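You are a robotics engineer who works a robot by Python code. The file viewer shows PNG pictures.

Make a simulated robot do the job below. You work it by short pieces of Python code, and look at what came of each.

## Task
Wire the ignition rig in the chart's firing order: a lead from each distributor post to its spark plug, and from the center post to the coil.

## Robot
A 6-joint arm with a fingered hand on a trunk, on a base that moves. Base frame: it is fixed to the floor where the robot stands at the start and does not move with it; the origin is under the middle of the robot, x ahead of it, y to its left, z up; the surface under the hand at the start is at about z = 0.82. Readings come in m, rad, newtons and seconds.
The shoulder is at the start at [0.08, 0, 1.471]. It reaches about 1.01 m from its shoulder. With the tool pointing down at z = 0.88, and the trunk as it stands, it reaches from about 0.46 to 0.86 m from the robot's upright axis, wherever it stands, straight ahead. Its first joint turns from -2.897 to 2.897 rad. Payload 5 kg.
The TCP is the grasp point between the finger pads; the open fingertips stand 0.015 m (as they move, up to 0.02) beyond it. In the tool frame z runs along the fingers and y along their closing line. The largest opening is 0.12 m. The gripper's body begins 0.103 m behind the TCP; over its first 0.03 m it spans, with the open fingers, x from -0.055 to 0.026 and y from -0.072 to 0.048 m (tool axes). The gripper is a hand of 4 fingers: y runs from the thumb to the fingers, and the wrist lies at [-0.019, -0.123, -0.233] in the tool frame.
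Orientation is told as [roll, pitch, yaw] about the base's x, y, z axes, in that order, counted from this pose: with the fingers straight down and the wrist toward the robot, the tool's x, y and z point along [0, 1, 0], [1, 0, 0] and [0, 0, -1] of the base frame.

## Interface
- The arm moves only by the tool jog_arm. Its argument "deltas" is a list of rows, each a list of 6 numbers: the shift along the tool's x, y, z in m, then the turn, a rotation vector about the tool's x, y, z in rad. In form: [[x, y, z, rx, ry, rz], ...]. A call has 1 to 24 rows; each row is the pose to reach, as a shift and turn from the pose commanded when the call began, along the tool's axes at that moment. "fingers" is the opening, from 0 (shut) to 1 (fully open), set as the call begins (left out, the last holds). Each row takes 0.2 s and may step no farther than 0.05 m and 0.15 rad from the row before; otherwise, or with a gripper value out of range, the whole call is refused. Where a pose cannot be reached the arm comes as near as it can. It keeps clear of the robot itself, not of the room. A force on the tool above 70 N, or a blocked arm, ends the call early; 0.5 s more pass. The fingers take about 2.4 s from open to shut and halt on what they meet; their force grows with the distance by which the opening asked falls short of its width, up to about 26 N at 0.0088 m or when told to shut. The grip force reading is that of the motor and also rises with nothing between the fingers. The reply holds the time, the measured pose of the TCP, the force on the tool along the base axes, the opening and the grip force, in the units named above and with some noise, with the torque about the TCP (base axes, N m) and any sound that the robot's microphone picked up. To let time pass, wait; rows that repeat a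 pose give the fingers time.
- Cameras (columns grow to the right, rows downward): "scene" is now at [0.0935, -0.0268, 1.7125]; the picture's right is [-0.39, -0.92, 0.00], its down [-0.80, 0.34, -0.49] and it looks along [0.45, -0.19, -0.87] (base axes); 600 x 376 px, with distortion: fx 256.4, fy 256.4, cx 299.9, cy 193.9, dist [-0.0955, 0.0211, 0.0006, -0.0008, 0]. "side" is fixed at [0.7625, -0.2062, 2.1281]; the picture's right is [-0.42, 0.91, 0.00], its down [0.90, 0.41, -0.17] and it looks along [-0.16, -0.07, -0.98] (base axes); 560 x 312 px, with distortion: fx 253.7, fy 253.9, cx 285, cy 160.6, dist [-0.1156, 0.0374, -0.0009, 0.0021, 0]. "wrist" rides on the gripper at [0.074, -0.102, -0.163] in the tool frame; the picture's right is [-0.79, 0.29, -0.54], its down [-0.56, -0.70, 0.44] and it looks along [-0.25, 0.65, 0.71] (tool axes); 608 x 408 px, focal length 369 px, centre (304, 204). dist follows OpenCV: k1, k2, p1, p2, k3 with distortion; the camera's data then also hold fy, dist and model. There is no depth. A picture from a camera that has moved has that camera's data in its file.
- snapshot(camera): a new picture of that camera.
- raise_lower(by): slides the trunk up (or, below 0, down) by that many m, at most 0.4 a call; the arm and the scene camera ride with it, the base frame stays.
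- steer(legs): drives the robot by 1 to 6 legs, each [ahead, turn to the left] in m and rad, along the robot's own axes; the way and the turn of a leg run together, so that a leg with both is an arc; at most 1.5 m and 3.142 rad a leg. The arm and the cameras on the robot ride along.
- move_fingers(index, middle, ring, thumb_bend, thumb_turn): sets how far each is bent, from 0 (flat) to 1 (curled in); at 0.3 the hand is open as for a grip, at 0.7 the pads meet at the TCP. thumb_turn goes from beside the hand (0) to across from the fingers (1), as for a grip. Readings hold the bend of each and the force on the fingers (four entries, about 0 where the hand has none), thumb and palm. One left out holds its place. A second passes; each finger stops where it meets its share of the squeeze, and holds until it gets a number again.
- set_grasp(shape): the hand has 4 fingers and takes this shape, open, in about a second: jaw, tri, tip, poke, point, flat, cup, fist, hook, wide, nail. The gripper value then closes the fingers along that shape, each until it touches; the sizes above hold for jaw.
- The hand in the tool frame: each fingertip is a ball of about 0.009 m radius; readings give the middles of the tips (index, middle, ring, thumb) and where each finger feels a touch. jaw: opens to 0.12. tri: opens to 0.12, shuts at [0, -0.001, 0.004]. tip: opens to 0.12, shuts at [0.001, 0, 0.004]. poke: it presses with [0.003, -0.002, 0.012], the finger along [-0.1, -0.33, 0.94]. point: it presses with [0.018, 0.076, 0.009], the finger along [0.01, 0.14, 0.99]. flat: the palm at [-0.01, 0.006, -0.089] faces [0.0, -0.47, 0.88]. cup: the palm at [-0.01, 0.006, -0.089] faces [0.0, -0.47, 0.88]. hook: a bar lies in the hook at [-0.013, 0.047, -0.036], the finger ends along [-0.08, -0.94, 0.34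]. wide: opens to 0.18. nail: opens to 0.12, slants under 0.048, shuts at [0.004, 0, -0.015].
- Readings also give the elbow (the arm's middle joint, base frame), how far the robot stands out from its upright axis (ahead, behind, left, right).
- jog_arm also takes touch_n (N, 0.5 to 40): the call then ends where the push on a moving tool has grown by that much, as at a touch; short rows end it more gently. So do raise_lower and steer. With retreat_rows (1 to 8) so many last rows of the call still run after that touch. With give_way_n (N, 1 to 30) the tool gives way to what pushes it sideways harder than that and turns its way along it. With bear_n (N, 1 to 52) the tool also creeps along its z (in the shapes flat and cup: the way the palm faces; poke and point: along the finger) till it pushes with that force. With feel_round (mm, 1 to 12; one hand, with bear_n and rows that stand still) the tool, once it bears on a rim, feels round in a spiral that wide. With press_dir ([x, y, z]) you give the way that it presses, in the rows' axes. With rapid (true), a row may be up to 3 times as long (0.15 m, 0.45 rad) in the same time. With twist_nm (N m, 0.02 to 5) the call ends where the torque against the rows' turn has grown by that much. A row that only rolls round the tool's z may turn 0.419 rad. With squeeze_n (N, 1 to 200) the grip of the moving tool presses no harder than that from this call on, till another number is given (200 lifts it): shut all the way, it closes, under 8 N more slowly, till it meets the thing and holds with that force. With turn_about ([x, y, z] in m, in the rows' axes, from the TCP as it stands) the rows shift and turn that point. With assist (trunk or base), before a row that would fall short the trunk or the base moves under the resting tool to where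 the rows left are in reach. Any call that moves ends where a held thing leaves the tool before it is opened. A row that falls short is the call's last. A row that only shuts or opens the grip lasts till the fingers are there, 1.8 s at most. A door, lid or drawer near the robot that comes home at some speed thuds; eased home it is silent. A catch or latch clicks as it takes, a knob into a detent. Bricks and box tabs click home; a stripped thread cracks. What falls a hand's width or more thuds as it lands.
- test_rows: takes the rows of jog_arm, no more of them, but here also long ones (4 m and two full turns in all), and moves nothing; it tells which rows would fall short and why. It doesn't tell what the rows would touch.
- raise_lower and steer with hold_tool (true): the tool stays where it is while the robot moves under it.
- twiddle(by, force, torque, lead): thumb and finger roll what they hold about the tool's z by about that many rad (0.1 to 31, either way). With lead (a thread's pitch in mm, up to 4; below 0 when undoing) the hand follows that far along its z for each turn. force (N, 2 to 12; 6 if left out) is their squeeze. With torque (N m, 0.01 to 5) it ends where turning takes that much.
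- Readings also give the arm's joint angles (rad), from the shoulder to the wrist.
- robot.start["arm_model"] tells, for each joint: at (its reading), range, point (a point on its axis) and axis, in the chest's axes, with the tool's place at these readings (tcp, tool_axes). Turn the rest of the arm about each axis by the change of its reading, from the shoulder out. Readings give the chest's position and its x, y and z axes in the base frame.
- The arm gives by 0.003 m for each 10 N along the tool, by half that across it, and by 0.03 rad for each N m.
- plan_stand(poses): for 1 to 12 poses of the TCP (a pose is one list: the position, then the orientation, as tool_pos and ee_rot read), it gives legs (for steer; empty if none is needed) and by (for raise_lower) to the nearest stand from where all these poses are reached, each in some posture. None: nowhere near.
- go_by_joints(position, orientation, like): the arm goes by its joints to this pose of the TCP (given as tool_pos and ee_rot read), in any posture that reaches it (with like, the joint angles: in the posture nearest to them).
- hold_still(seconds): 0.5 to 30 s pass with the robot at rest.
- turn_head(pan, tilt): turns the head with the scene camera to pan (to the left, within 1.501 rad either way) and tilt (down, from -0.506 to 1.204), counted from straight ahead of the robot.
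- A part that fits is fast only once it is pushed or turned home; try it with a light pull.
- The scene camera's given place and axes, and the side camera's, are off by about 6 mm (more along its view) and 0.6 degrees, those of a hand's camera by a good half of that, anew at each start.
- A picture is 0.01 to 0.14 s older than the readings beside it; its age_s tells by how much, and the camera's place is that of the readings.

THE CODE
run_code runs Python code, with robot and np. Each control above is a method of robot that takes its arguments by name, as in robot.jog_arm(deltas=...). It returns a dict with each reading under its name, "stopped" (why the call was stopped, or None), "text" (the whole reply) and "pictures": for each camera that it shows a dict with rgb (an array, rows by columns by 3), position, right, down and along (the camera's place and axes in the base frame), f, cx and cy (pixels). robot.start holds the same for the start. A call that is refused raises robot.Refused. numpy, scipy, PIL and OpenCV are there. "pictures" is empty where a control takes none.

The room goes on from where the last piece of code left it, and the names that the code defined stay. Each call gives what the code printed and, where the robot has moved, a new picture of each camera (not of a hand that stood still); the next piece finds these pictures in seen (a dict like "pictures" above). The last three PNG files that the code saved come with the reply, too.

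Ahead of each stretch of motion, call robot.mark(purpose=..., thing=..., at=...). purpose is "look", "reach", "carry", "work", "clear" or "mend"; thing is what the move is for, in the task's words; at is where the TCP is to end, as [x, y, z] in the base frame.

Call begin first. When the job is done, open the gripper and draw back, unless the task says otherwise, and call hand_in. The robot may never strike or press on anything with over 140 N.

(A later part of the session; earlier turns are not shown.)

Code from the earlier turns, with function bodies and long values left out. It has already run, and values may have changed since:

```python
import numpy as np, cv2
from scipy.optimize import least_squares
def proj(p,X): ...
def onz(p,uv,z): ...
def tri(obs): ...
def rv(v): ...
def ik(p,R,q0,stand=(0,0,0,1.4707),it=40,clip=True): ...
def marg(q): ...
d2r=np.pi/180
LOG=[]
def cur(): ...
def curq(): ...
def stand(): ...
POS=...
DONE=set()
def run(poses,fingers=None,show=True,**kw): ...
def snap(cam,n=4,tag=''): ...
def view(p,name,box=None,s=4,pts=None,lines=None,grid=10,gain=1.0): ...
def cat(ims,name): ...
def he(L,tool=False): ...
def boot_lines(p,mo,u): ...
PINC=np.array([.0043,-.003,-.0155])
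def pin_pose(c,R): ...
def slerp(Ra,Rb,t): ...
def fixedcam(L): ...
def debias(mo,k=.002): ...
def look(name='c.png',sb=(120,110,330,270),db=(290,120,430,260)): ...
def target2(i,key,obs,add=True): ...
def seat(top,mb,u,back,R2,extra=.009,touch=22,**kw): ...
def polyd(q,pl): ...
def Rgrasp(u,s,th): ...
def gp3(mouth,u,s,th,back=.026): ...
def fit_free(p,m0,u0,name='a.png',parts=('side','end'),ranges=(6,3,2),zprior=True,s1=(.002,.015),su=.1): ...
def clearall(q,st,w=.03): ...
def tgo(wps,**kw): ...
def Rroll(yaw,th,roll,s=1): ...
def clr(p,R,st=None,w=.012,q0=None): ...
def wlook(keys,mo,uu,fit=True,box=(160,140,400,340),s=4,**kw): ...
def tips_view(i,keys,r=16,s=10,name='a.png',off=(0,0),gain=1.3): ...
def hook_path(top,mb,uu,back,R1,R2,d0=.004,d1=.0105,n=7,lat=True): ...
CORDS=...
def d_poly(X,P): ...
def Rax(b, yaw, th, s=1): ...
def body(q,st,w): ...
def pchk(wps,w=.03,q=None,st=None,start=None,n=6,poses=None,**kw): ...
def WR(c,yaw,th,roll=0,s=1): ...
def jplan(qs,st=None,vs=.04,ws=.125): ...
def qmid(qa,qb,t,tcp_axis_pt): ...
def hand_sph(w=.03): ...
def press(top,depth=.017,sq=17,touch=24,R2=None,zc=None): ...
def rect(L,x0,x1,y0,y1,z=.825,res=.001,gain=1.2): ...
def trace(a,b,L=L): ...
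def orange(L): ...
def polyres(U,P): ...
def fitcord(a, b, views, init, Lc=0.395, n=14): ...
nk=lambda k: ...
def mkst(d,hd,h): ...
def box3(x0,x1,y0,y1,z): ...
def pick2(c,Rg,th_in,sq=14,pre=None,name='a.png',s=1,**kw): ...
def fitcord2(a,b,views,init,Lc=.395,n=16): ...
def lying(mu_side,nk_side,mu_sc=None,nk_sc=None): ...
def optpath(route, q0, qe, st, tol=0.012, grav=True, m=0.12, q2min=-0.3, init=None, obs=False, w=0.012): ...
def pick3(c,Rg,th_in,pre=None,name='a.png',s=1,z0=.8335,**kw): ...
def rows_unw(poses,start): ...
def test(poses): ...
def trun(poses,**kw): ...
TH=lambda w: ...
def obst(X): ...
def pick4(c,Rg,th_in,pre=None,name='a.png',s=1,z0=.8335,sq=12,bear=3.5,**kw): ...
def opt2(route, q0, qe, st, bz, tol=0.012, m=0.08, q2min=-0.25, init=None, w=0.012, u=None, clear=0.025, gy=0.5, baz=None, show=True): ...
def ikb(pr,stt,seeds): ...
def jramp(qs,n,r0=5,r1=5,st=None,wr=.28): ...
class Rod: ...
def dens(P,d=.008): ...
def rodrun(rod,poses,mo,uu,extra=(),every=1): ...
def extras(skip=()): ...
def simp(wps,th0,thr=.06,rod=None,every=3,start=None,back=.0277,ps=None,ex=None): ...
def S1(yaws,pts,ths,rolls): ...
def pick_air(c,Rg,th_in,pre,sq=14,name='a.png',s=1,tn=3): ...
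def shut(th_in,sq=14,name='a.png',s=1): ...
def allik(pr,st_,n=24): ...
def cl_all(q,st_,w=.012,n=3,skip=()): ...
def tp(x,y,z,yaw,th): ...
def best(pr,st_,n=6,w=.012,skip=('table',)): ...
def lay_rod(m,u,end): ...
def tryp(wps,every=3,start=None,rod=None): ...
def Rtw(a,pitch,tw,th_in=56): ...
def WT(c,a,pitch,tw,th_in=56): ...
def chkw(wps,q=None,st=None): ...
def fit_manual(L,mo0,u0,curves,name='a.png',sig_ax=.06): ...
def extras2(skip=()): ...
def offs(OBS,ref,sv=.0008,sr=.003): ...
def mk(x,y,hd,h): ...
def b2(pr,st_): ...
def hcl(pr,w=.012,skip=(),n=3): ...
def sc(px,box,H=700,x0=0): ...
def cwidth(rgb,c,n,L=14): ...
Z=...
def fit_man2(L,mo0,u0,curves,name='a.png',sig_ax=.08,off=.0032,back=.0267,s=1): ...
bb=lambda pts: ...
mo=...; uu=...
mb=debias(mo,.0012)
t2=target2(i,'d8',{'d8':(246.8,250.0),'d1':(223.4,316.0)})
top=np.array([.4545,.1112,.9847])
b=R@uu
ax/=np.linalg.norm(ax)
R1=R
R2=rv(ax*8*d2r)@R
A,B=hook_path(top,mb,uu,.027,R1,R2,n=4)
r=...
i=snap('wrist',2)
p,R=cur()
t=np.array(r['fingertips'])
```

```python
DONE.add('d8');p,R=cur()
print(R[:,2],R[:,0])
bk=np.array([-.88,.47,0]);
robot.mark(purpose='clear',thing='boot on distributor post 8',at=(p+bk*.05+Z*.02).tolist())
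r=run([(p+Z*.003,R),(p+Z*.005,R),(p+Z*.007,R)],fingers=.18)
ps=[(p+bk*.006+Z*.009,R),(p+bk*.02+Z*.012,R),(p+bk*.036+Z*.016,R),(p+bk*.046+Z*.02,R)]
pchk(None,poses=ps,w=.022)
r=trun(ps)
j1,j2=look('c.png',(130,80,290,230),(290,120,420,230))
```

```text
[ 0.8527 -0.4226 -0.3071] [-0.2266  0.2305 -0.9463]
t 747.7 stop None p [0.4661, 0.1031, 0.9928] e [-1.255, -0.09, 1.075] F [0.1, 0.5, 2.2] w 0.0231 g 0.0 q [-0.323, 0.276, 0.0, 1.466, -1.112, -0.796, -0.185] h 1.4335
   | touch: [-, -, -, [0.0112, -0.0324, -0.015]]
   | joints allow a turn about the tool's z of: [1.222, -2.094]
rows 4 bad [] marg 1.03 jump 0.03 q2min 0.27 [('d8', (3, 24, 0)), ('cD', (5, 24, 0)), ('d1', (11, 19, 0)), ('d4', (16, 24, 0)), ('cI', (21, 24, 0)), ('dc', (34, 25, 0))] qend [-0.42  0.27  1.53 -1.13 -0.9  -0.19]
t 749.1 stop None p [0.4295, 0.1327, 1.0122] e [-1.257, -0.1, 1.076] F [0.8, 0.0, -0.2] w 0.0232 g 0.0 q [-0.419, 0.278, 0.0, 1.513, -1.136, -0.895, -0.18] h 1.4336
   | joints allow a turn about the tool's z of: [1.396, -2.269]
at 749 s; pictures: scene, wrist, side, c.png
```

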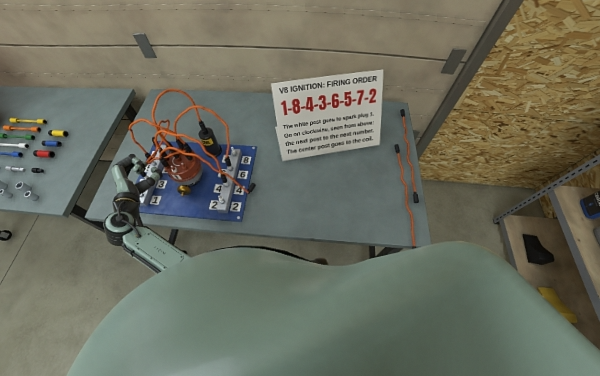

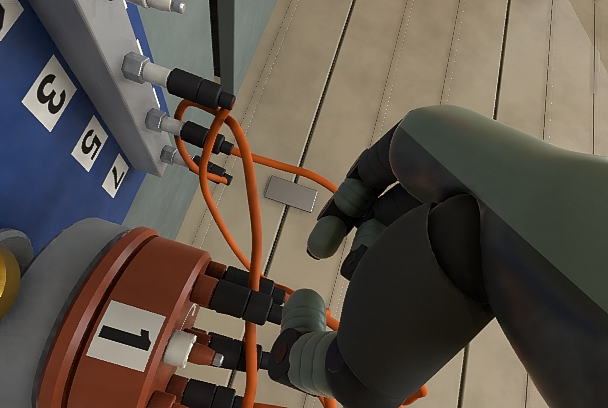

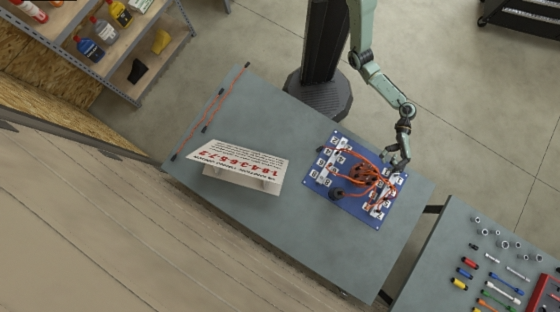

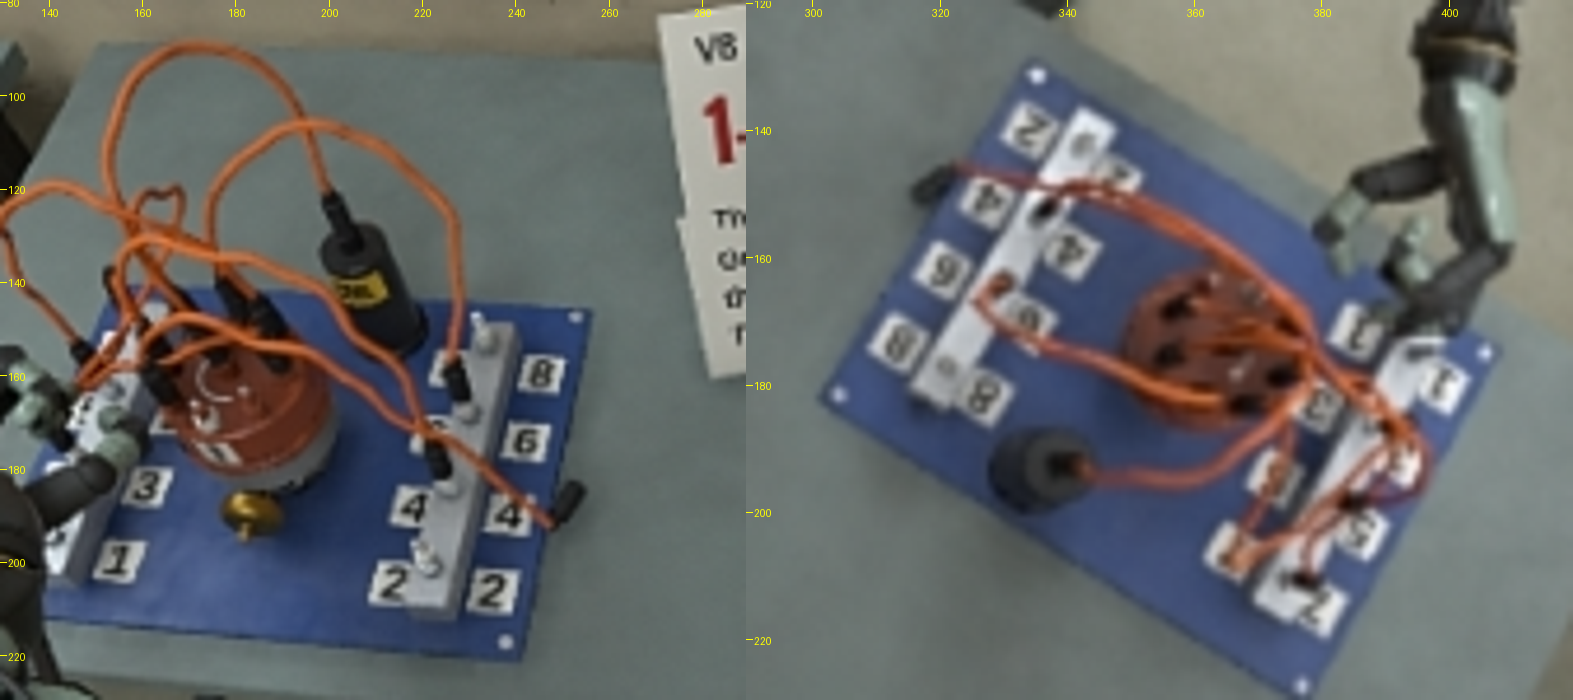

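```python
j1=snap('scene',6);j2=snap('side',6);S,D=fixedcam(LOG[j1]),fixedcam(LOG[j2])
a=view(LOG[j1]['p'],None,(210,160,265,215),13,grid=5,gain=1.5);b=view(LOG[j2]['p'],None,(305,130,350,175),16,grid=5,gain=1.5);cat([a,b],'a.png')
k=snap('wrist',1);view(LOG[k]['p'],'b.png',(170,230,330,400),5,gain=1.6)
```

```text
at 749 s; pictures: a.png, b.png
```

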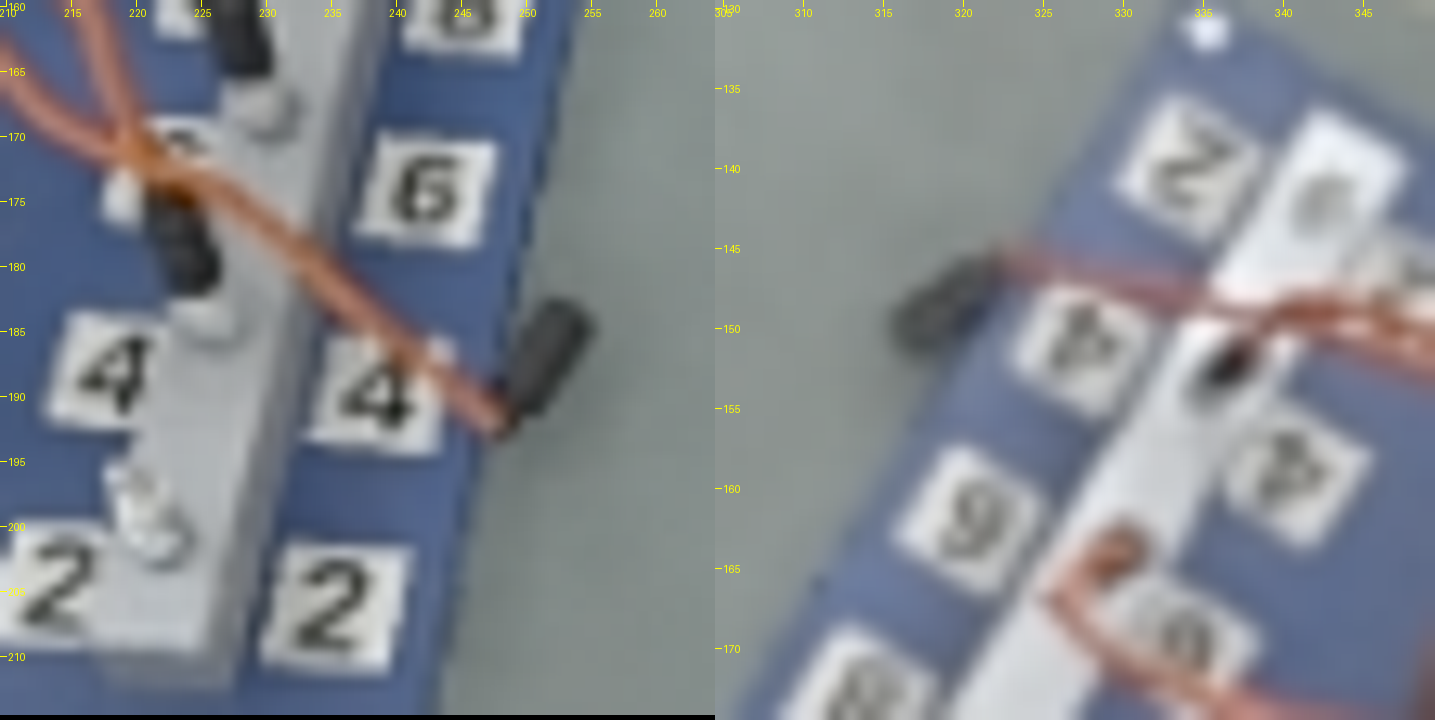

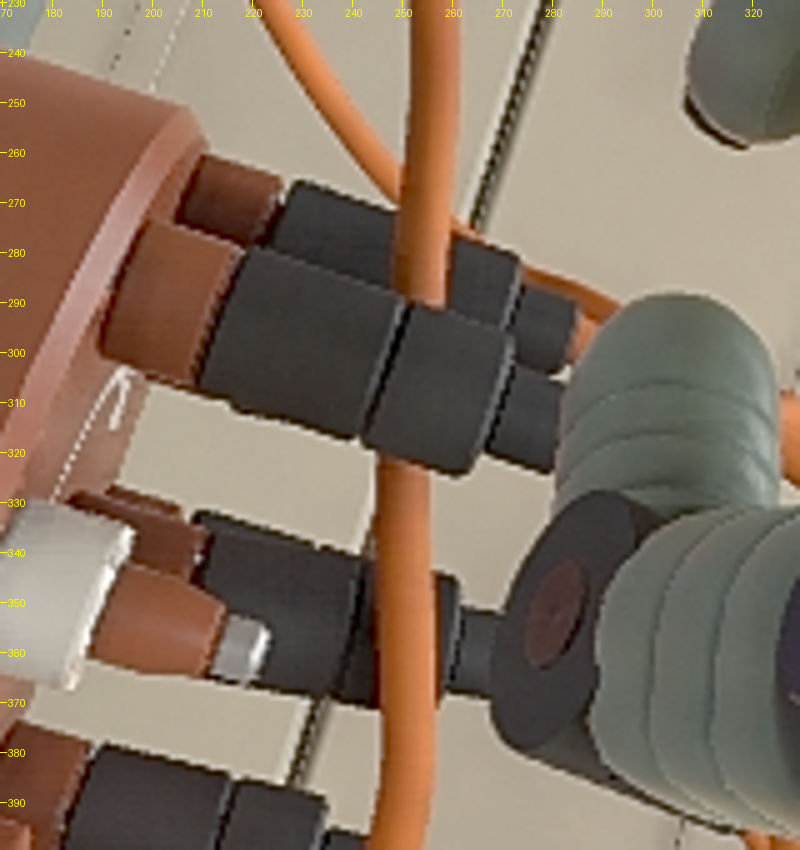

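```python
sS=lambda x,y:(210+x/13-.5,160+y/13-.5);sD=lambda x,y:(305+(x-715)/16-.5,130+y/16-.5)
mt,e1=tri([(S,sS(572,308)),(D,sD(903,340))]);nt,e2=tri([(S,sS(500,432)),(D,sD(1003,260))]);print(mt,e1,nt,e2,np.linalg.norm(mt-nt))
mT,uT=lying(sD(903,340),sD(1000,262),sS(572,308),sS(502,430))
print('edge',[onz(S,sS(*u),.828).round(3) for u in [(570,60),(520,300),(465,560)]],[onz(D,sD(*u),.828).round(3) for u in [(1150,55),(1000,280),(860,505)]])
sb=(130,80,290,230);db=(290,120,420,230)
ptsS=[sc(u,sb) for u in [(150,345),(165,322),(190,316),(225,328),(270,347),(315,357),(355,385),(395,422),(430,435),(470,455),(510,490)]]
ptsD=[sc(u,db,x0=746) for u in [(1280,300),(1230,262),(1170,222),(1100,195),(1040,183),(990,175)]]
XE=fitcord2(nk('d8'),nt*[1,1,0]+[0,0,.832],[(S,ptsS,.003),(D,ptsD,.003)],[[.45,.10,1.06],[.44,.03,1.07],[.425,-.04,1.0],[.415,-.09,.93]])
print(XE.round(3))
ptsS=[sc(u,sb) for u in [(122,290),(125,255),(150,238),(200,252),(260,262),(320,295),(350,332),(395,365),(415,410)]]
ptsD=[sc(u,db,x0=746) for u in [(1310,335),(1270,280),(1200,228),(1130,190),(1085,185),(1060,195)]]
XI=fitcord2(nk('d4'),nk('p4'),[(S,ptsS,.003),(D,ptsD,.004)],CORDS['I'][1:-1]);print(XI.round(3))
a=view(LOG[j1]['p'],None,sb,4.6,grid=20,lines=[proj(S,XE),proj(S,XI)]);b=view(LOG[j2]['p'],None,db,6.3,grid=20,lines=[proj(D,XE),proj(D,XI)]);cat([a,b],'a.png')
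```

```text
[ 0.4449 -0.1704  0.8327] [0.0004097775930126427, 0.0004097775930127195] [ 0.4059 -0.1508  0.8302] [0.00012912860077456822, 0.00012912860077453415] 0.04375699063705321
[ 0.4455 -0.17    0.829 ] az -26 len 0.043
edge [array([ 0.537, -0.166,  0.828]), array([ 0.451, -0.154,  0.828]), array([ 0.366, -0.142,  0.828])] [array([ 0.32 , -0.133,  0.828]), array([ 0.412, -0.149,  0.828]), array([ 0.5  , -0.161,  0.828])]
cost 8.8
[[ 0.455  0.112  1.009]
 [ 0.457  0.096  1.03 ]
 [ 0.458  0.077  1.048]
 [ 0.454  0.052  1.055]
 [ 0.446  0.027  1.052]
 [ 0.439  0.003  1.043]
 [ 0.435 -0.02   1.03 ]
 [ 0.43  -0.038  1.011]
 [ 0.425 -0.053  0.99 ]
 [ 0.421 -0.068  0.968]
 [ 0.42  -0.085  0.947]
 [ 0.42  -0.101  0.926]
 [ 0.418 -0.115  0.903]
 [ 0.414 -0.127  0.879]
 [ 0.41  -0.139  0.856]
 [ 0.406 -0.151  0.832]]
cost 10.8
[[ 0.489  0.121  1.009]
 [ 0.487  0.116  1.035]
 [ 0.484  0.109  1.061]
 [ 0.482  0.096  1.085]
 [ 0.477  0.078  1.104]
 [ 0.47   0.055  1.115]
 [ 0.462  0.03   1.116]
 [ 0.456  0.004  1.112]
 [ 0.451 -0.021  1.101]
 [ 0.444 -0.04   1.084]
 [ 0.437 -0.054  1.063]
 [ 0.434 -0.066  1.039]
 [ 0.433 -0.074  1.013]
 [ 0.431 -0.077  0.986]
 [ 0.43  -0.077  0.959]
 [ 0.43  -0.076  0.932]]
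at 749 s; pictures: a.png
```

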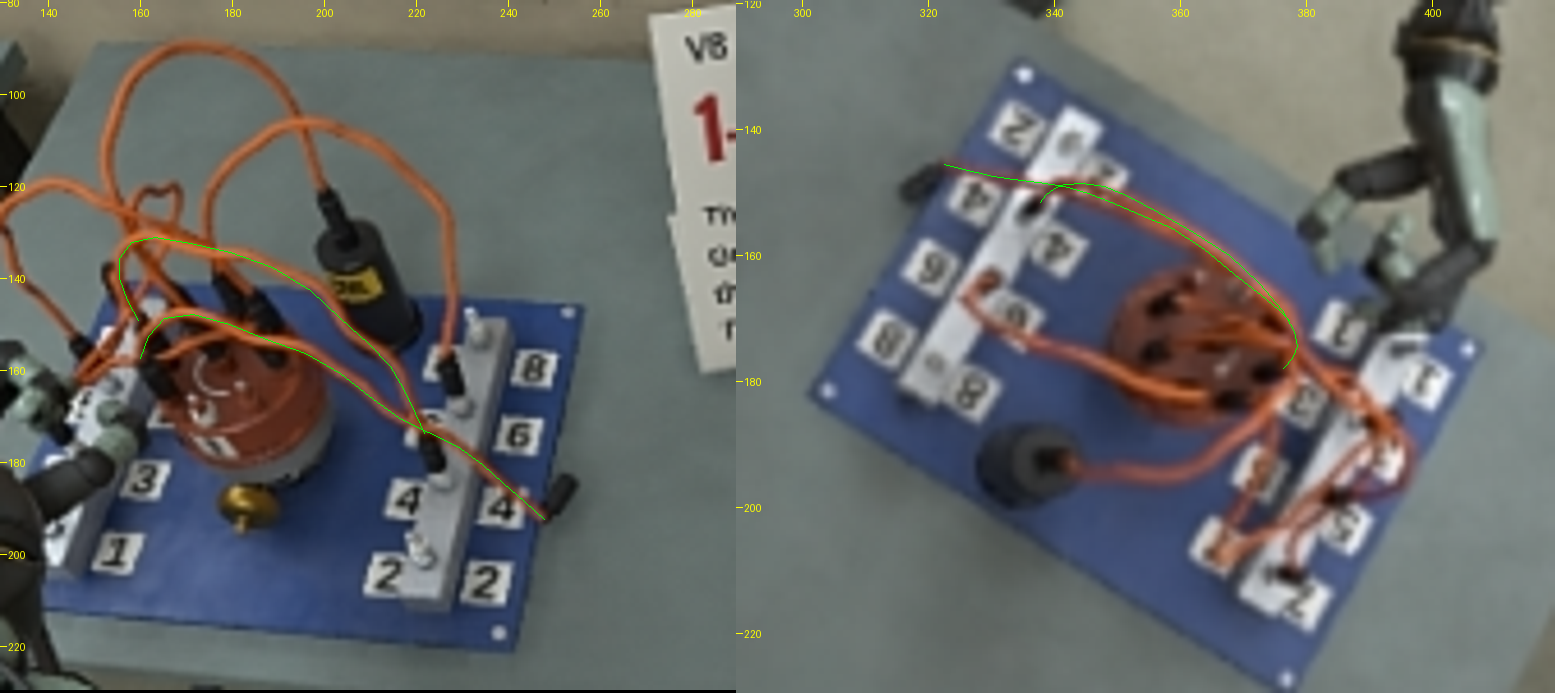

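```python
CORDS['I']=XI;CORDS['E']=XE
print(np.round(CORDS['C'],3))
cT=mT-.026*uT;azT=-26;print(cT)
out=np.array([np.cos((azT-90)*d2r),np.sin((azT-90)*d2r),0])
for yaw in (64,54,44):
  for th_ in (-15,0,15):
    for roll in (4,12):
      pr=WR(np.r_[cT[:2],.838]+out*.003,yaw,th_,roll,-1)
      qs=[x for x in allik(pr,stand(),8) if x[2]>.25 and x[4]<0]
      if qs:
        q=max(qs,key=marg);print(yaw,th_,roll,q.round(2),cl_all(q,stand(),.024,4))
      else: print(yaw,th_,roll,None)
```

```text
[[ 0.528  0.069  1.009]
 [ 0.54   0.064  1.037]
 [ 0.549  0.054  1.065]
 [ 0.558  0.036  1.088]
 [ 0.565  0.012  1.105]
 [ 0.568 -0.017  1.114]
 [ 0.567 -0.047  1.11 ]
 [ 0.564 -0.072  1.093]
 [ 0.559 -0.091  1.069]
 [ 0.549 -0.106  1.044]
 [ 0.537 -0.105  1.015]
 [ 0.525 -0.099  0.987]
 [ 0.512 -0.093  0.959]
 [ 0.499 -0.086  0.932]]
[ 0.4222 -0.1586  0.829 ]
64 -15 4 [ 0.52  0.1   1.62  0.53 -1.18 -1.21] [('board', (0, 24)), ('cE', (0, 2)), ('railR', (6, 1)), ('table', (8, 24))]
64 -15 12 [ 0.58  0.07  1.6   0.71 -1.1  -1.32] [('cE', (1, 1)), ('board', (3, 24)), ('table', (6, 25)), ('railR', (12, 20))]
64 0 4 [ 0.58  0.23  1.46  0.65 -1.37 -1.15] [('board', (1, 24)), ('table', (9, 24)), ('railR', (9, 20)), ('cE', (9, 24))]
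64 0 12 [ 0.63  0.2   1.44  0.8  -1.32 -1.25] [('board', (3, 24)), ('table', (6, 25)), ('cE', (7, 1)), ('railR', (15, 20))]
64 15 4 [ 0.63  0.37  1.21  0.75 -1.51 -1.1 ] [('board', (1, 24)), ('table', (8, 25)), ('cE', (8, 24)), ('railR', (11, 20))]
64 15 12 [ 0.67  0.35  1.19  0.89 -1.48 -1.21] [('board', (4, 24)), ('table', (6, 25)), ('cE', (8, 24)), ('railR', (17, 20))]
54 -15 4 [ 0.48  0.06  1.67  0.41 -1.08 -0.99] [('cE', (-3, 2)), ('board', (0, 24)), ('railR', (7, 1)), ('table', (8, 24))]
54 -15 12 [ 0.53  0.02  1.66  0.58 -0.98 -1.11] [('board', (3, 24)), ('table', (6, 25)), ('cE', (8, 1)), ('railR', (14, 20))]
54 0 4 [ 0.56  0.17  1.53  0.58 -1.28 -0.97] [('board', (1, 24)), ('table', (9, 24)), ('railR', (12, 20)), ('cE', (12, 24))]
54 0 12 [ 0.61  0.13  1.53  0.74 -1.2  -1.09] [('board', (3, 24)), ('table', (6, 25)), ('cE', (11, 24)), ('railR', (18, 20))]
54 15 4 [ 0.63  0.29  1.33  0.73 -1.42 -0.95] [('board', (1, 24)), ('table', (8, 25)), ('cE', (11, 24)), ('railR', (15, 20))]
54 15 12 [ 0.67  0.26  1.31  0.87 -1.37 -1.07] [('board', (4, 24)), ('table', (6, 25)), ('cE', (11, 24)), ('railR', (21, 20))]
44 -15 4 [ 0.42  0.03  1.7   0.25 -1.02 -0.74] [('cE', (-4, 2)), ('board', (0, 24)), ('table', (8, 24)), ('railR', (10, 1))]
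44 -15 12 [ 0.47 -0.02  1.7   0.39 -0.87 -0.85] [('board', (3, 24)), ('cE', (5, 2)), ('table', (6, 25)), ('railR', (17, 20))]
44 0 4 [ 0.53  0.12  1.6   0.49 -1.19 -0.78] [('board', (1, 24)), ('table', (9, 24)), ('cE', (13, 25)), ('railR', (16, 1))]
44 0 12 [ 0.58  0.07  1.6   0.64 -1.08 -0.9 ] [('board', (3, 24)), ('table', (6, 25)), ('cE', (13, 25)), ('railR', (21, 20))]
44 15 4 [ 0.62  0.22  1.43  0.69 -1.32 -0.79] [('board', (1, 24)), ('table', (8, 25)), ('cE', (14, 25)), ('railR', (21, 20))]
44 15 12 [ 0.66  0.18  1.43  0.83 -1.25 -0.92] [('board', (4, 24)), ('table', (6, 25)), ('cE', (13, 25)), ('railR', (25, 20))]
at 749 s; pictures: none, as the robot has not moved
```

```python
p8=np.array(POS['p8'])
for yaw in (-25,-13,0,12):
  for th_ in (50,62,75):
    pr=WR(p8+[0,0,.008],yaw,th_,0,-1)
    qs=[x for x in allik(pr,stand(),8) if x[2]>.25]
    for q in qs:
        if abs(q[3])<2.2: print(yaw,th_,q.round(2),cl_all(q,stand(),.012,3,skip=('p8','cE')))
wps=[WR([.37,.10,1.04],60,-58,0,-1),WR([.345,-.02,1.02],58,-40,2,-1),WR([.365,-.15,.95],56,-22,5,-1),WR([.408,-.178,.89],56,-13,8,-1),WR(np.r_[cT[:2],.862]+out*.006,56,-12,8,-1)]
Q=[curq()]+chkw(wps);ps=jramp(Q,18,r0=3,r1=4,wr=.25);pchk(None,poses=ps,w=.028);print(test(ps))
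```

```text
-25 50 [ 0.41  0.25  1.4   0.27 -0.64  0.79] [('cC', (-1, 4)), ('p6', (1, 21)), ('cI', (33, 16))]
-25 62 [ 0.44  0.22  1.32  0.66 -0.46  0.54] [('p6', (-1, 21)), ('cC', (4, 21)), ('railR', (31, 22))]
-25 75 [ 0.47  0.23  1.16  1.45 -0.36 -0.11] [('p6', (0, 21)), ('cC', (7, 21)), ('railR', (21, 22))]
-13 50 [ 0.49  0.31  1.32  0.62 -0.75  0.37] [('p6', (7, 21)), ('cC', (8, 21)), ('railR', (37, 22))]
-13 62 [ 0.53  0.3   1.2   1.01 -0.65  0.12] [('p6', (8, 21)), ('cC', (12, 21)), ('railR', (27, 22))]
-13 75 [ 0.55  0.33  1.02 -1.62  0.64  2.89] [('p6', (9, 21)), ('railR', (16, 22)), ('cC', (16, 21))]
-13 75 [ 0.55  0.33  1.02  1.52 -0.64 -0.25] [('p6', (9, 21)), ('railR', (16, 22)), ('cC', (16, 21))]
0 62 [ 0.59  0.43  1.01 -1.96  0.88  2.98] [('p6', (16, 3)), ('cC', (22, 3)), ('railR', (23, 22))]
0 62 [ 0.59  0.43  1.01  1.18 -0.88 -0.16] [('p6', (16, 3)), ('cC', (22, 3)), ('railR', (23, 22))]
0 75 [ 0.62  0.5   0.75  1.55 -0.92 -0.41] [('railR', (12, 22)), ('p6', (16, 3)), ('cC', (24, 3))]
0 75 [ 0.62  0.5   0.75 -1.59  0.92  2.73] [('railR', (12, 22)), ('p6', (16, 3)), ('cC', (24, 3))]
12 50 [ 0.59  0.54  0.95  0.99 -1.05 -0.24] [('p6', (22, 3)), ('cC', (27, 3)), ('railR', (31, 22))]
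12 50 [ 0.59  0.54  0.95 -2.15  1.05  2.9 ] [('p6', (22, 3)), ('cC', (27, 3)), ('railR', (31, 22))]
12 62 [ 0.63  0.61  0.7   1.27 -1.06 -0.4 ] [('railR', (21, 22)), ('p6', (23, 3)), ('cC', (29, 3))]
12 62 [ 0.63  0.61  0.7  -1.87  1.06  2.74] [('railR', (21, 22)), ('p6', (23, 3)), ('cC', (29, 3))]
[-0.4   0.24  1.83 -0.75 -1.2  -0.49] 0.0 yaw 60 gy 0.00 [('d8', (63, 24)), ('cE', (68, 24)), ('d1', (74, 24))]
[-0.14  0.03  2.17 -0.32 -1.31 -0.6 ] 0.0 yaw 58 gy 0.03 [('cE', (54, 22)), ('cI', (65, 22)), ('cap', (92, 0))]
[ 0.39 -0.06  2.12  0.28 -1.29 -0.88] 0.0 yaw 56 gy 0.09 [('cE', (37, 1)), ('cI', (38, 1)), ('p4', (40, 1))]
[ 0.57  0.04  1.82  0.53 -1.23 -1.04] 0.0 yaw 56 gy 0.14 [('cE', (13, 1)), ('p4', (32, 1)), ('cI', (35, 1))]
[ 0.54  0.07  1.71  0.54 -1.16 -1.05] 0.0 yaw 56 gy 0.14 [('cE', (5, 1)), ('p4', (18, 1)), ('board', (25, 24))]
max step 0.033 0.128
rows 18 bad [] marg 0.4 jump 0.18 q2min -0.06 [('cE', (4, 1, 16)), ('p4', (18, 1, 17)), ('railR', (25, 0, 17)), ('board', (26, 24, 17)), ('cI', (27, 22, 10)), ('table', (31, 25, 17))] qend [ 0.54  0.07  1.71  0.54 -1.16 -1.05]
every row is in reach
at 749 s; pictures: scene, wrist, side
```

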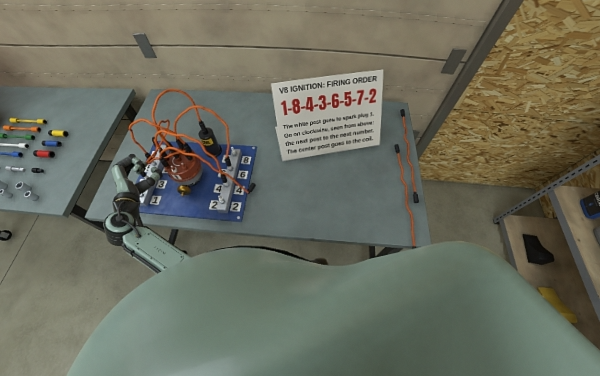

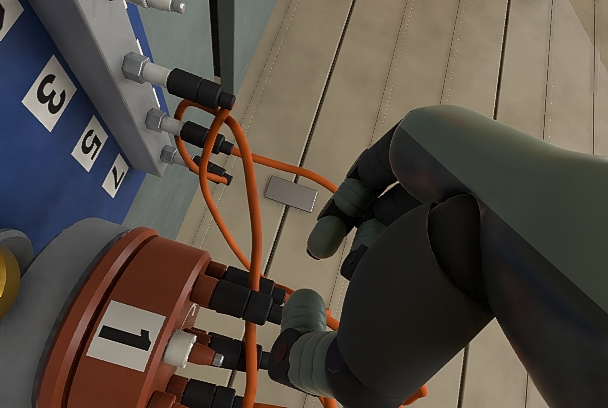

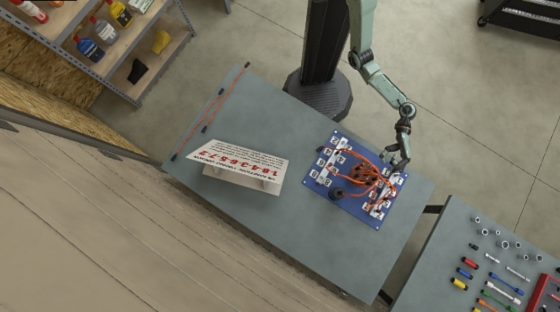

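```python
wps=[WR([.37,.10,1.04],60,-58,0,-1),WR([.345,-.02,1.02],58,-40,2,-1),WR([.365,-.155,.95],56,-20,5,-1),WR([.408,-.183,.89],56,-7,8,-1),WR(np.r_[cT[:2],.862]+out*.007,56,-4,9,-1)]
Q=[curq()]+chkw(wps);ps=jramp(Q,18,r0=3,r1=4,wr=.25);pchk(None,poses=ps,w=.028)
robot.mark(purpose='reach',thing='free boot of the lead for plug 8',at=WR(cT+out*.016,56,-12,5,-1)[0].tolist())
r=trun(ps,fingers=.23)
i=snap('wrist',2);pw=he(LOG[i]);t=LOG[i]['tp']+np.array(LOG[i]['tips'])@LOG[i]['tR'].T;print(t.round(4))
view(LOG[i]['p'],'a.png',(150,120,450,400),3.5,grid=20,lines=boot_lines(pw,mT,uT),pts={'i':proj(pw,np.r_[t[0,:2],.828])[0],'t':proj(pw,np.r_[t[3,:2],.82])[0]},gain=1.4)
```

```text
[-0.4   0.24  1.83 -0.75 -1.2  -0.49] 0.0 yaw 60 gy 0.00 [('d8', (63, 24)), ('cE', (68, 24)), ('d1', (74, 24))]
[-0.14  0.03  2.17 -0.32 -1.31 -0.6 ] 0.0 yaw 58 gy 0.03 [('cE', (54, 22)), ('cI', (65, 22)), ('cap', (92, 0))]
[ 0.42 -0.05  2.11  0.32 -1.32 -0.89] 0.0 yaw 56 gy 0.09 [('cI', (39, 1)), ('cE', (39, 1)), ('p4', (42, 1))]
[ 0.61  0.09  1.77  0.6  -1.33 -1.03] 0.0 yaw 56 gy 0.14 [('cE', (20, 1)), ('p4', (39, 1)), ('cI', (43, 1))]
[ 0.59  0.12  1.63  0.64 -1.26 -1.05] 0.0 yaw 56 gy 0.16 [('cE', (9, 0)), ('p4', (23, 1)), ('board', (25, 24))]
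max step 0.033 0.13
rows 18 bad [] marg 0.4 jump 0.18 q2min -0.04 [('cE', (9, 1, 16)), ('p4', (23, 1, 17)), ('board', (27, 24, 17)), ('railR', (27, 0, 17)), ('cI', (27, 22, 10)), ('table', (31, 25, 17))] qend [ 0.59  0.12  1.63  0.64 -1.26 -1.05]
t 753.1 stop None p [0.4287, -0.1643, 0.848] e [-0.069, -0.154, 0.983] F [-0.1, 0.8, 0.0] w 0.0276 g 0.1 q [0.59, 0.127, 0.0, 1.628, 0.642, -1.264, -1.056] h 1.4336
   | joints allow a turn about the tool's z of: [2.967, -1.745]
[[ 0.4366 -0.1443  0.865 ]
 [ 0.4278 -0.1792  0.9032]
 [ 0.4426 -0.196   0.9132]
 [ 0.4108 -0.1837  0.8602]]
at 753 s; pictures: scene, wrist, side, a.png
```

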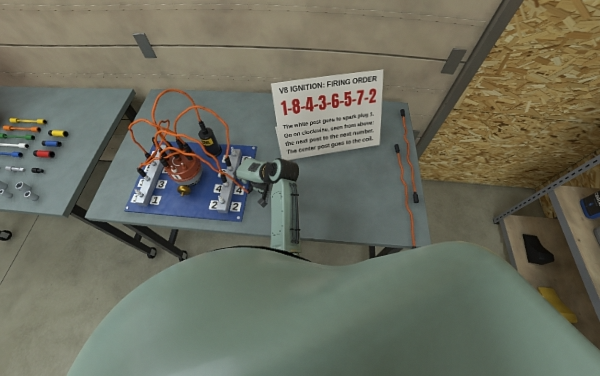

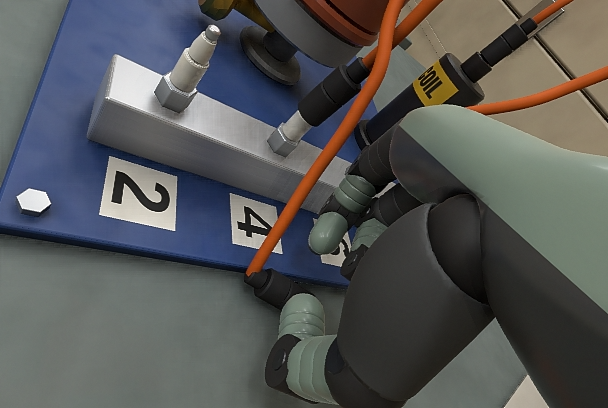

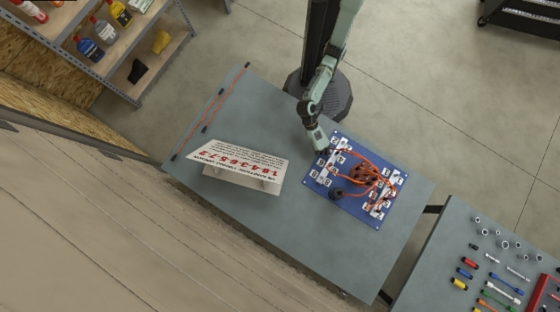

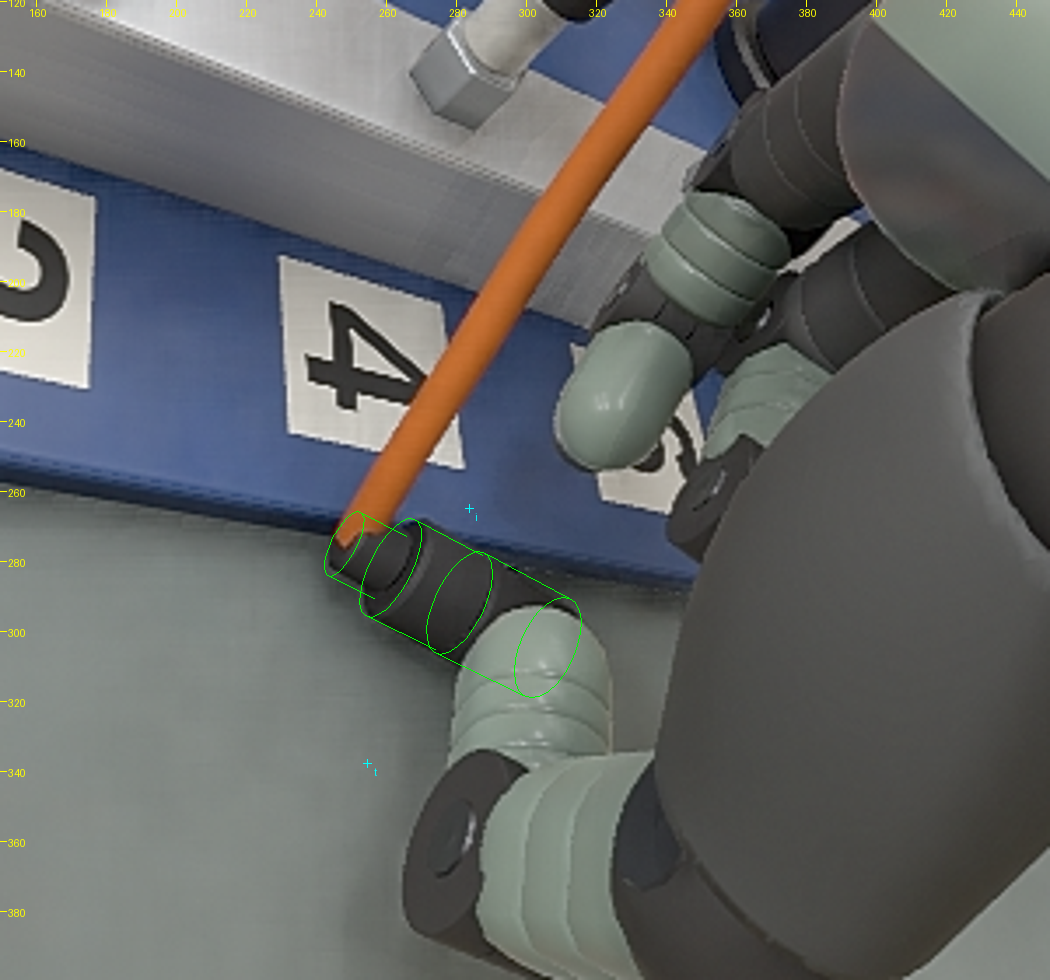

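```python
m_,u_=fit_free(pw,mT,uT,'b.png',parts=('side',),ranges=(5,3,2))
p,R=cur();c0=p+R@PINC;print(c0)
n_=np.array([-uT[1],uT[0],0])
c1=np.r_[cT[:2],0]-n_*.003
r=run([WR(c1+Z*z,56,-4,9,-1) for z in (.852,.844,.840)],show=False)
r=run([WR(c1+Z*z,56,-4,9,-1) for z in (.8375,.835,.8325)],touch_n=1.5)
p,R=cur();t=p+np.array(r['fingertips'])@R.T;print(t[[0,3]].round(4));c2=p+R@PINC
ps=[WR(c2+out*s+Z*z,56,-4+dt,ro,-1) for s,z,dt,ro in ((.004,.001,0,9),(.010,.001,-2,9),(.016,.001,-4,8),(.021,.001,-6,7),(.025,.001,-7,6))]
robot.mark(purpose='work',thing='free boot of the lead for plug 8',at=ps[-1][0].tolist())
r=trun(ps,touch_n=4)
i=snap('wrist',2);pw=he(LOG[i]);t=LOG[i]['tp']+np.array(LOG[i]['tips'])@LOG[i]['tR'].T;print(t[[0,3]].round(4))
view(LOG[i]['p'],'a.png',(200,170,400,360),5,grid=20,gain=1.4)
```

```text
mouth [ 0.4446 -0.1685  0.8317] az -17.4 pitch -5.6 (8, 16, 0.4)
[ 0.4213 -0.1657  0.8625]
t 755.4 stop stopped in row 3: the force on the tool changed by as much as was asked; the commanded pose now lies on the row's line, as far along as the tool got p [0.4281, -0.1599, 0.8213] e [-0.078, -0.161, 0.975] F [-0.1, -0.3, -0.1] w 0.028 g 0.0 q [0.576, 0.12, 0.0, 1.555, 0.653, -1.178, -1.094] h 1.4336
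   | touch: [[0.0088, 0.0183, -0.0054], -, -, -]
   | joints allow a turn about the tool's z of: [3.665, -2.269]
   | stopped in row 3: the force on the tool changed by as much as was asked; the commanded pose now lies on the row's line, as far along as the tool got
[[ 0.4362 -0.1397  0.8399]
 [ 0.4099 -0.1792  0.8333]]
t 757.0 stop None p [0.4192, -0.1847, 0.8215] e [-0.184, -0.1, 0.984] F [0.2, 1.0, -0.2] w 0.0279 g 0.0 q [0.579, 0.063, 0.0, 1.653, 0.553, -1.173, -1.112] h 1.4336
   | joints allow a turn about the tool's z of: [3.665, -2.269]
[[ 0.4257 -0.1627  0.8385]
 [ 0.4002 -0.2025  0.8345]]
at 757 s; pictures: scene, wrist, side, b.png, a.png
```

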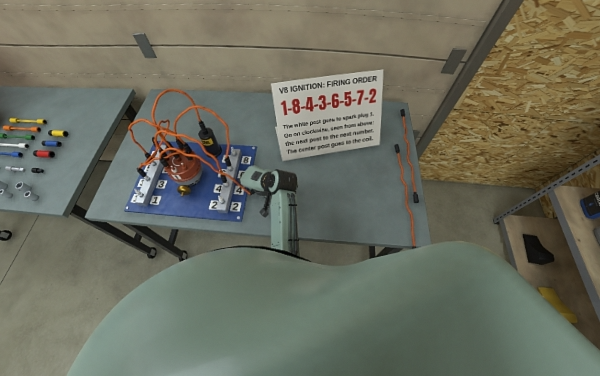

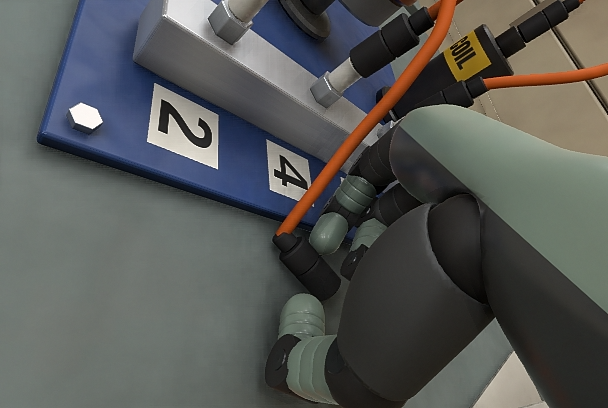

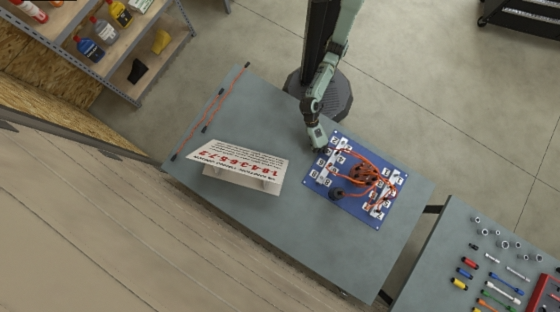

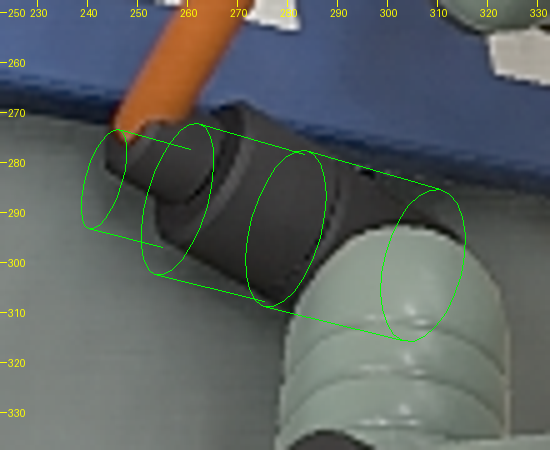

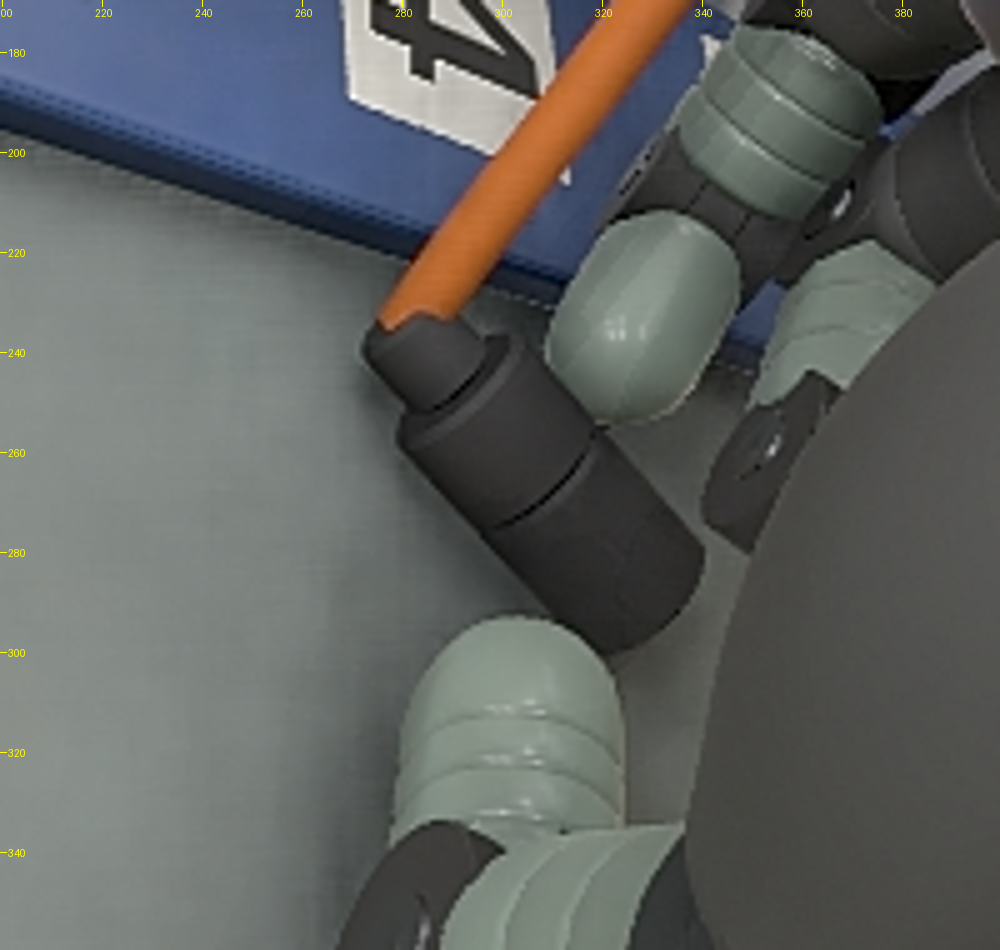

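```python
a_=onz(pw,(331.5,290.5),.829);b_=onz(pw,(279.5,237),.831);u0=(a_-b_)*[1,1,0];u0/=np.linalg.norm(u0);print(a_,b_,np.arctan2(u0[1],u0[0])/d2r)
m_,u_=fit_free(pw,a_-.002*u0,u0,'b.png',ranges=(6,3,2))
cT=m_-.025*u_;azT=np.arctan2(u_[1],u_[0])/d2r;print(cT)
for yaw in (azT+90,azT+98):
  for th_ in (-8,-15,-22):
    pr=WR(np.r_[cT[:2],.8325],yaw,th_,4,-1);q,e=ik(*pr,curq(),stand());print(round(yaw),th_,q.round(2),cl_all(q,stand(),.026,4))
    X_,rad=body(q,stand(),.026)
print(X_[[24,25,19,20,21,22,23]].round(4),rad[[24,25,19,20,21,22,23]])
```

```text
[ 0.4331 -0.1908  0.829 ] [ 0.398  -0.1633  0.831 ] -38.10247050938348
mouth [ 0.431  -0.1891  0.8283] az -41.2 pitch 1.4 (25, 25, 0.31)
[ 0.4122 -0.1727  0.8289]
49 -8 [ 0.52  0.07  1.65  0.45 -1.14 -0.91] [('board', (-3, 24)), ('table', (3, 24)), ('cE', (7, 24)), ('railR', (19, 1))]
49 -15 [ 0.47  0.02  1.7   0.35 -1.04 -0.9 ] [('board', (-3, 24)), ('table', (3, 24)), ('cE', (4, 2)), ('railR', (16, 1))]
49 -22 [ 0.42 -0.02  1.73  0.24 -0.94 -0.88] [('board', (-3, 24)), ('cE', (2, 2)), ('table', (3, 24)), ('railR', (13, 1))]
57 -8 [ 0.55  0.1   1.61  0.53 -1.21 -1.07] [('board', (-4, 24)), ('table', (3, 24)), ('cE', (5, 24)), ('railR', (17, 1))]
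57 -15 [ 0.52  0.05  1.67  0.46 -1.11 -1.09] [('board', (-4, 24)), ('table', (3, 24)), ('cE', (3, 1)), ('railR', (14, 1))]
57 -22 [ 0.47 -0.    1.71  0.39 -1.   -1.09] [('board', (-4, 24)), ('cE', (2, 1)), ('table', (3, 24)), ('railR', (12, 1))]
[[ 0.4236 -0.1544  0.8319]
 [ 0.401  -0.1911  0.8327]
 [ 0.3929 -0.1999  0.8367]
 [ 0.4304 -0.1222  0.8598]
 [ 0.3763 -0.2133  0.8542]
 [ 0.4519 -0.1638  0.8747]
 [ 0.4366 -0.1516  0.8615]] [0.009  0.009  0.0105 0.0105 0.014  0.012  0.0115]
at 757 s; pictures: b.png
```

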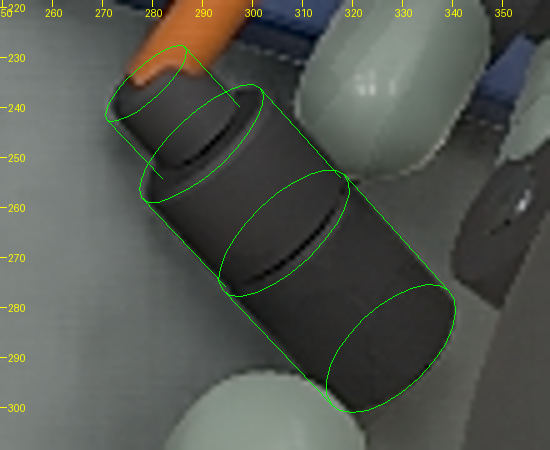

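```python
n_=np.array([-u_[1],u_[0],0]);cP=cT-n_*.003-u_*.0005;Rg=Rroll(azT+90,-14,3,-1)
p,R=cur();c0=p+R@PINC
robot.mark(purpose='reach',thing='free boot of the lead for plug 8',at=pin_pose(cP,Rg)[0].tolist())
r=run([pin_pose(c0+(np.r_[cP[:2],.8355]-c0)*k,slerp(R,Rg,k)) for k in (.25,.6,1)],fingers=.16,show=False)
r=run([pin_pose(np.r_[cP[:2],z],Rg) for z in (.8335,.831,.8285,.826)],touch_n=2.5)
p,R=cur();t=p+np.array(r['fingertips'])@R.T;print(t[[0,3]].round(4))
i=snap('wrist',1);view(LOG[i]['p'],'b.png',(240,200,380,330),6,grid=20,gain=1.4)
```

```text
t 759.4 stop stopped in row 4: the force on the tool changed by as much as was asked; the commanded pose now lies on the row's line, as far along as the tool got p [0.4186, -0.1773, 0.8194] e [-0.245, -0.052, 0.851] F [0.6, -1.2, 0.1] w 0.0195 g 0.0 q [0.478, 0.03, 0.0, 1.698, 0.344, -1.075, -0.888] h 1.4336
   | touch: [[0.0078, 0.0283, -0.0096], -, -, -]
   | joints allow a turn about the tool's z of: [3.316, -2.443]
   | stopped in row 4: the force on the tool changed by as much as was asked; the commanded pose now lies on the row's line, as far along as the tool got
[[ 0.425  -0.1582  0.8334]
 [ 0.3998 -0.1884  0.8334]]
at 759 s; pictures: scene, wrist, side, b.png
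```

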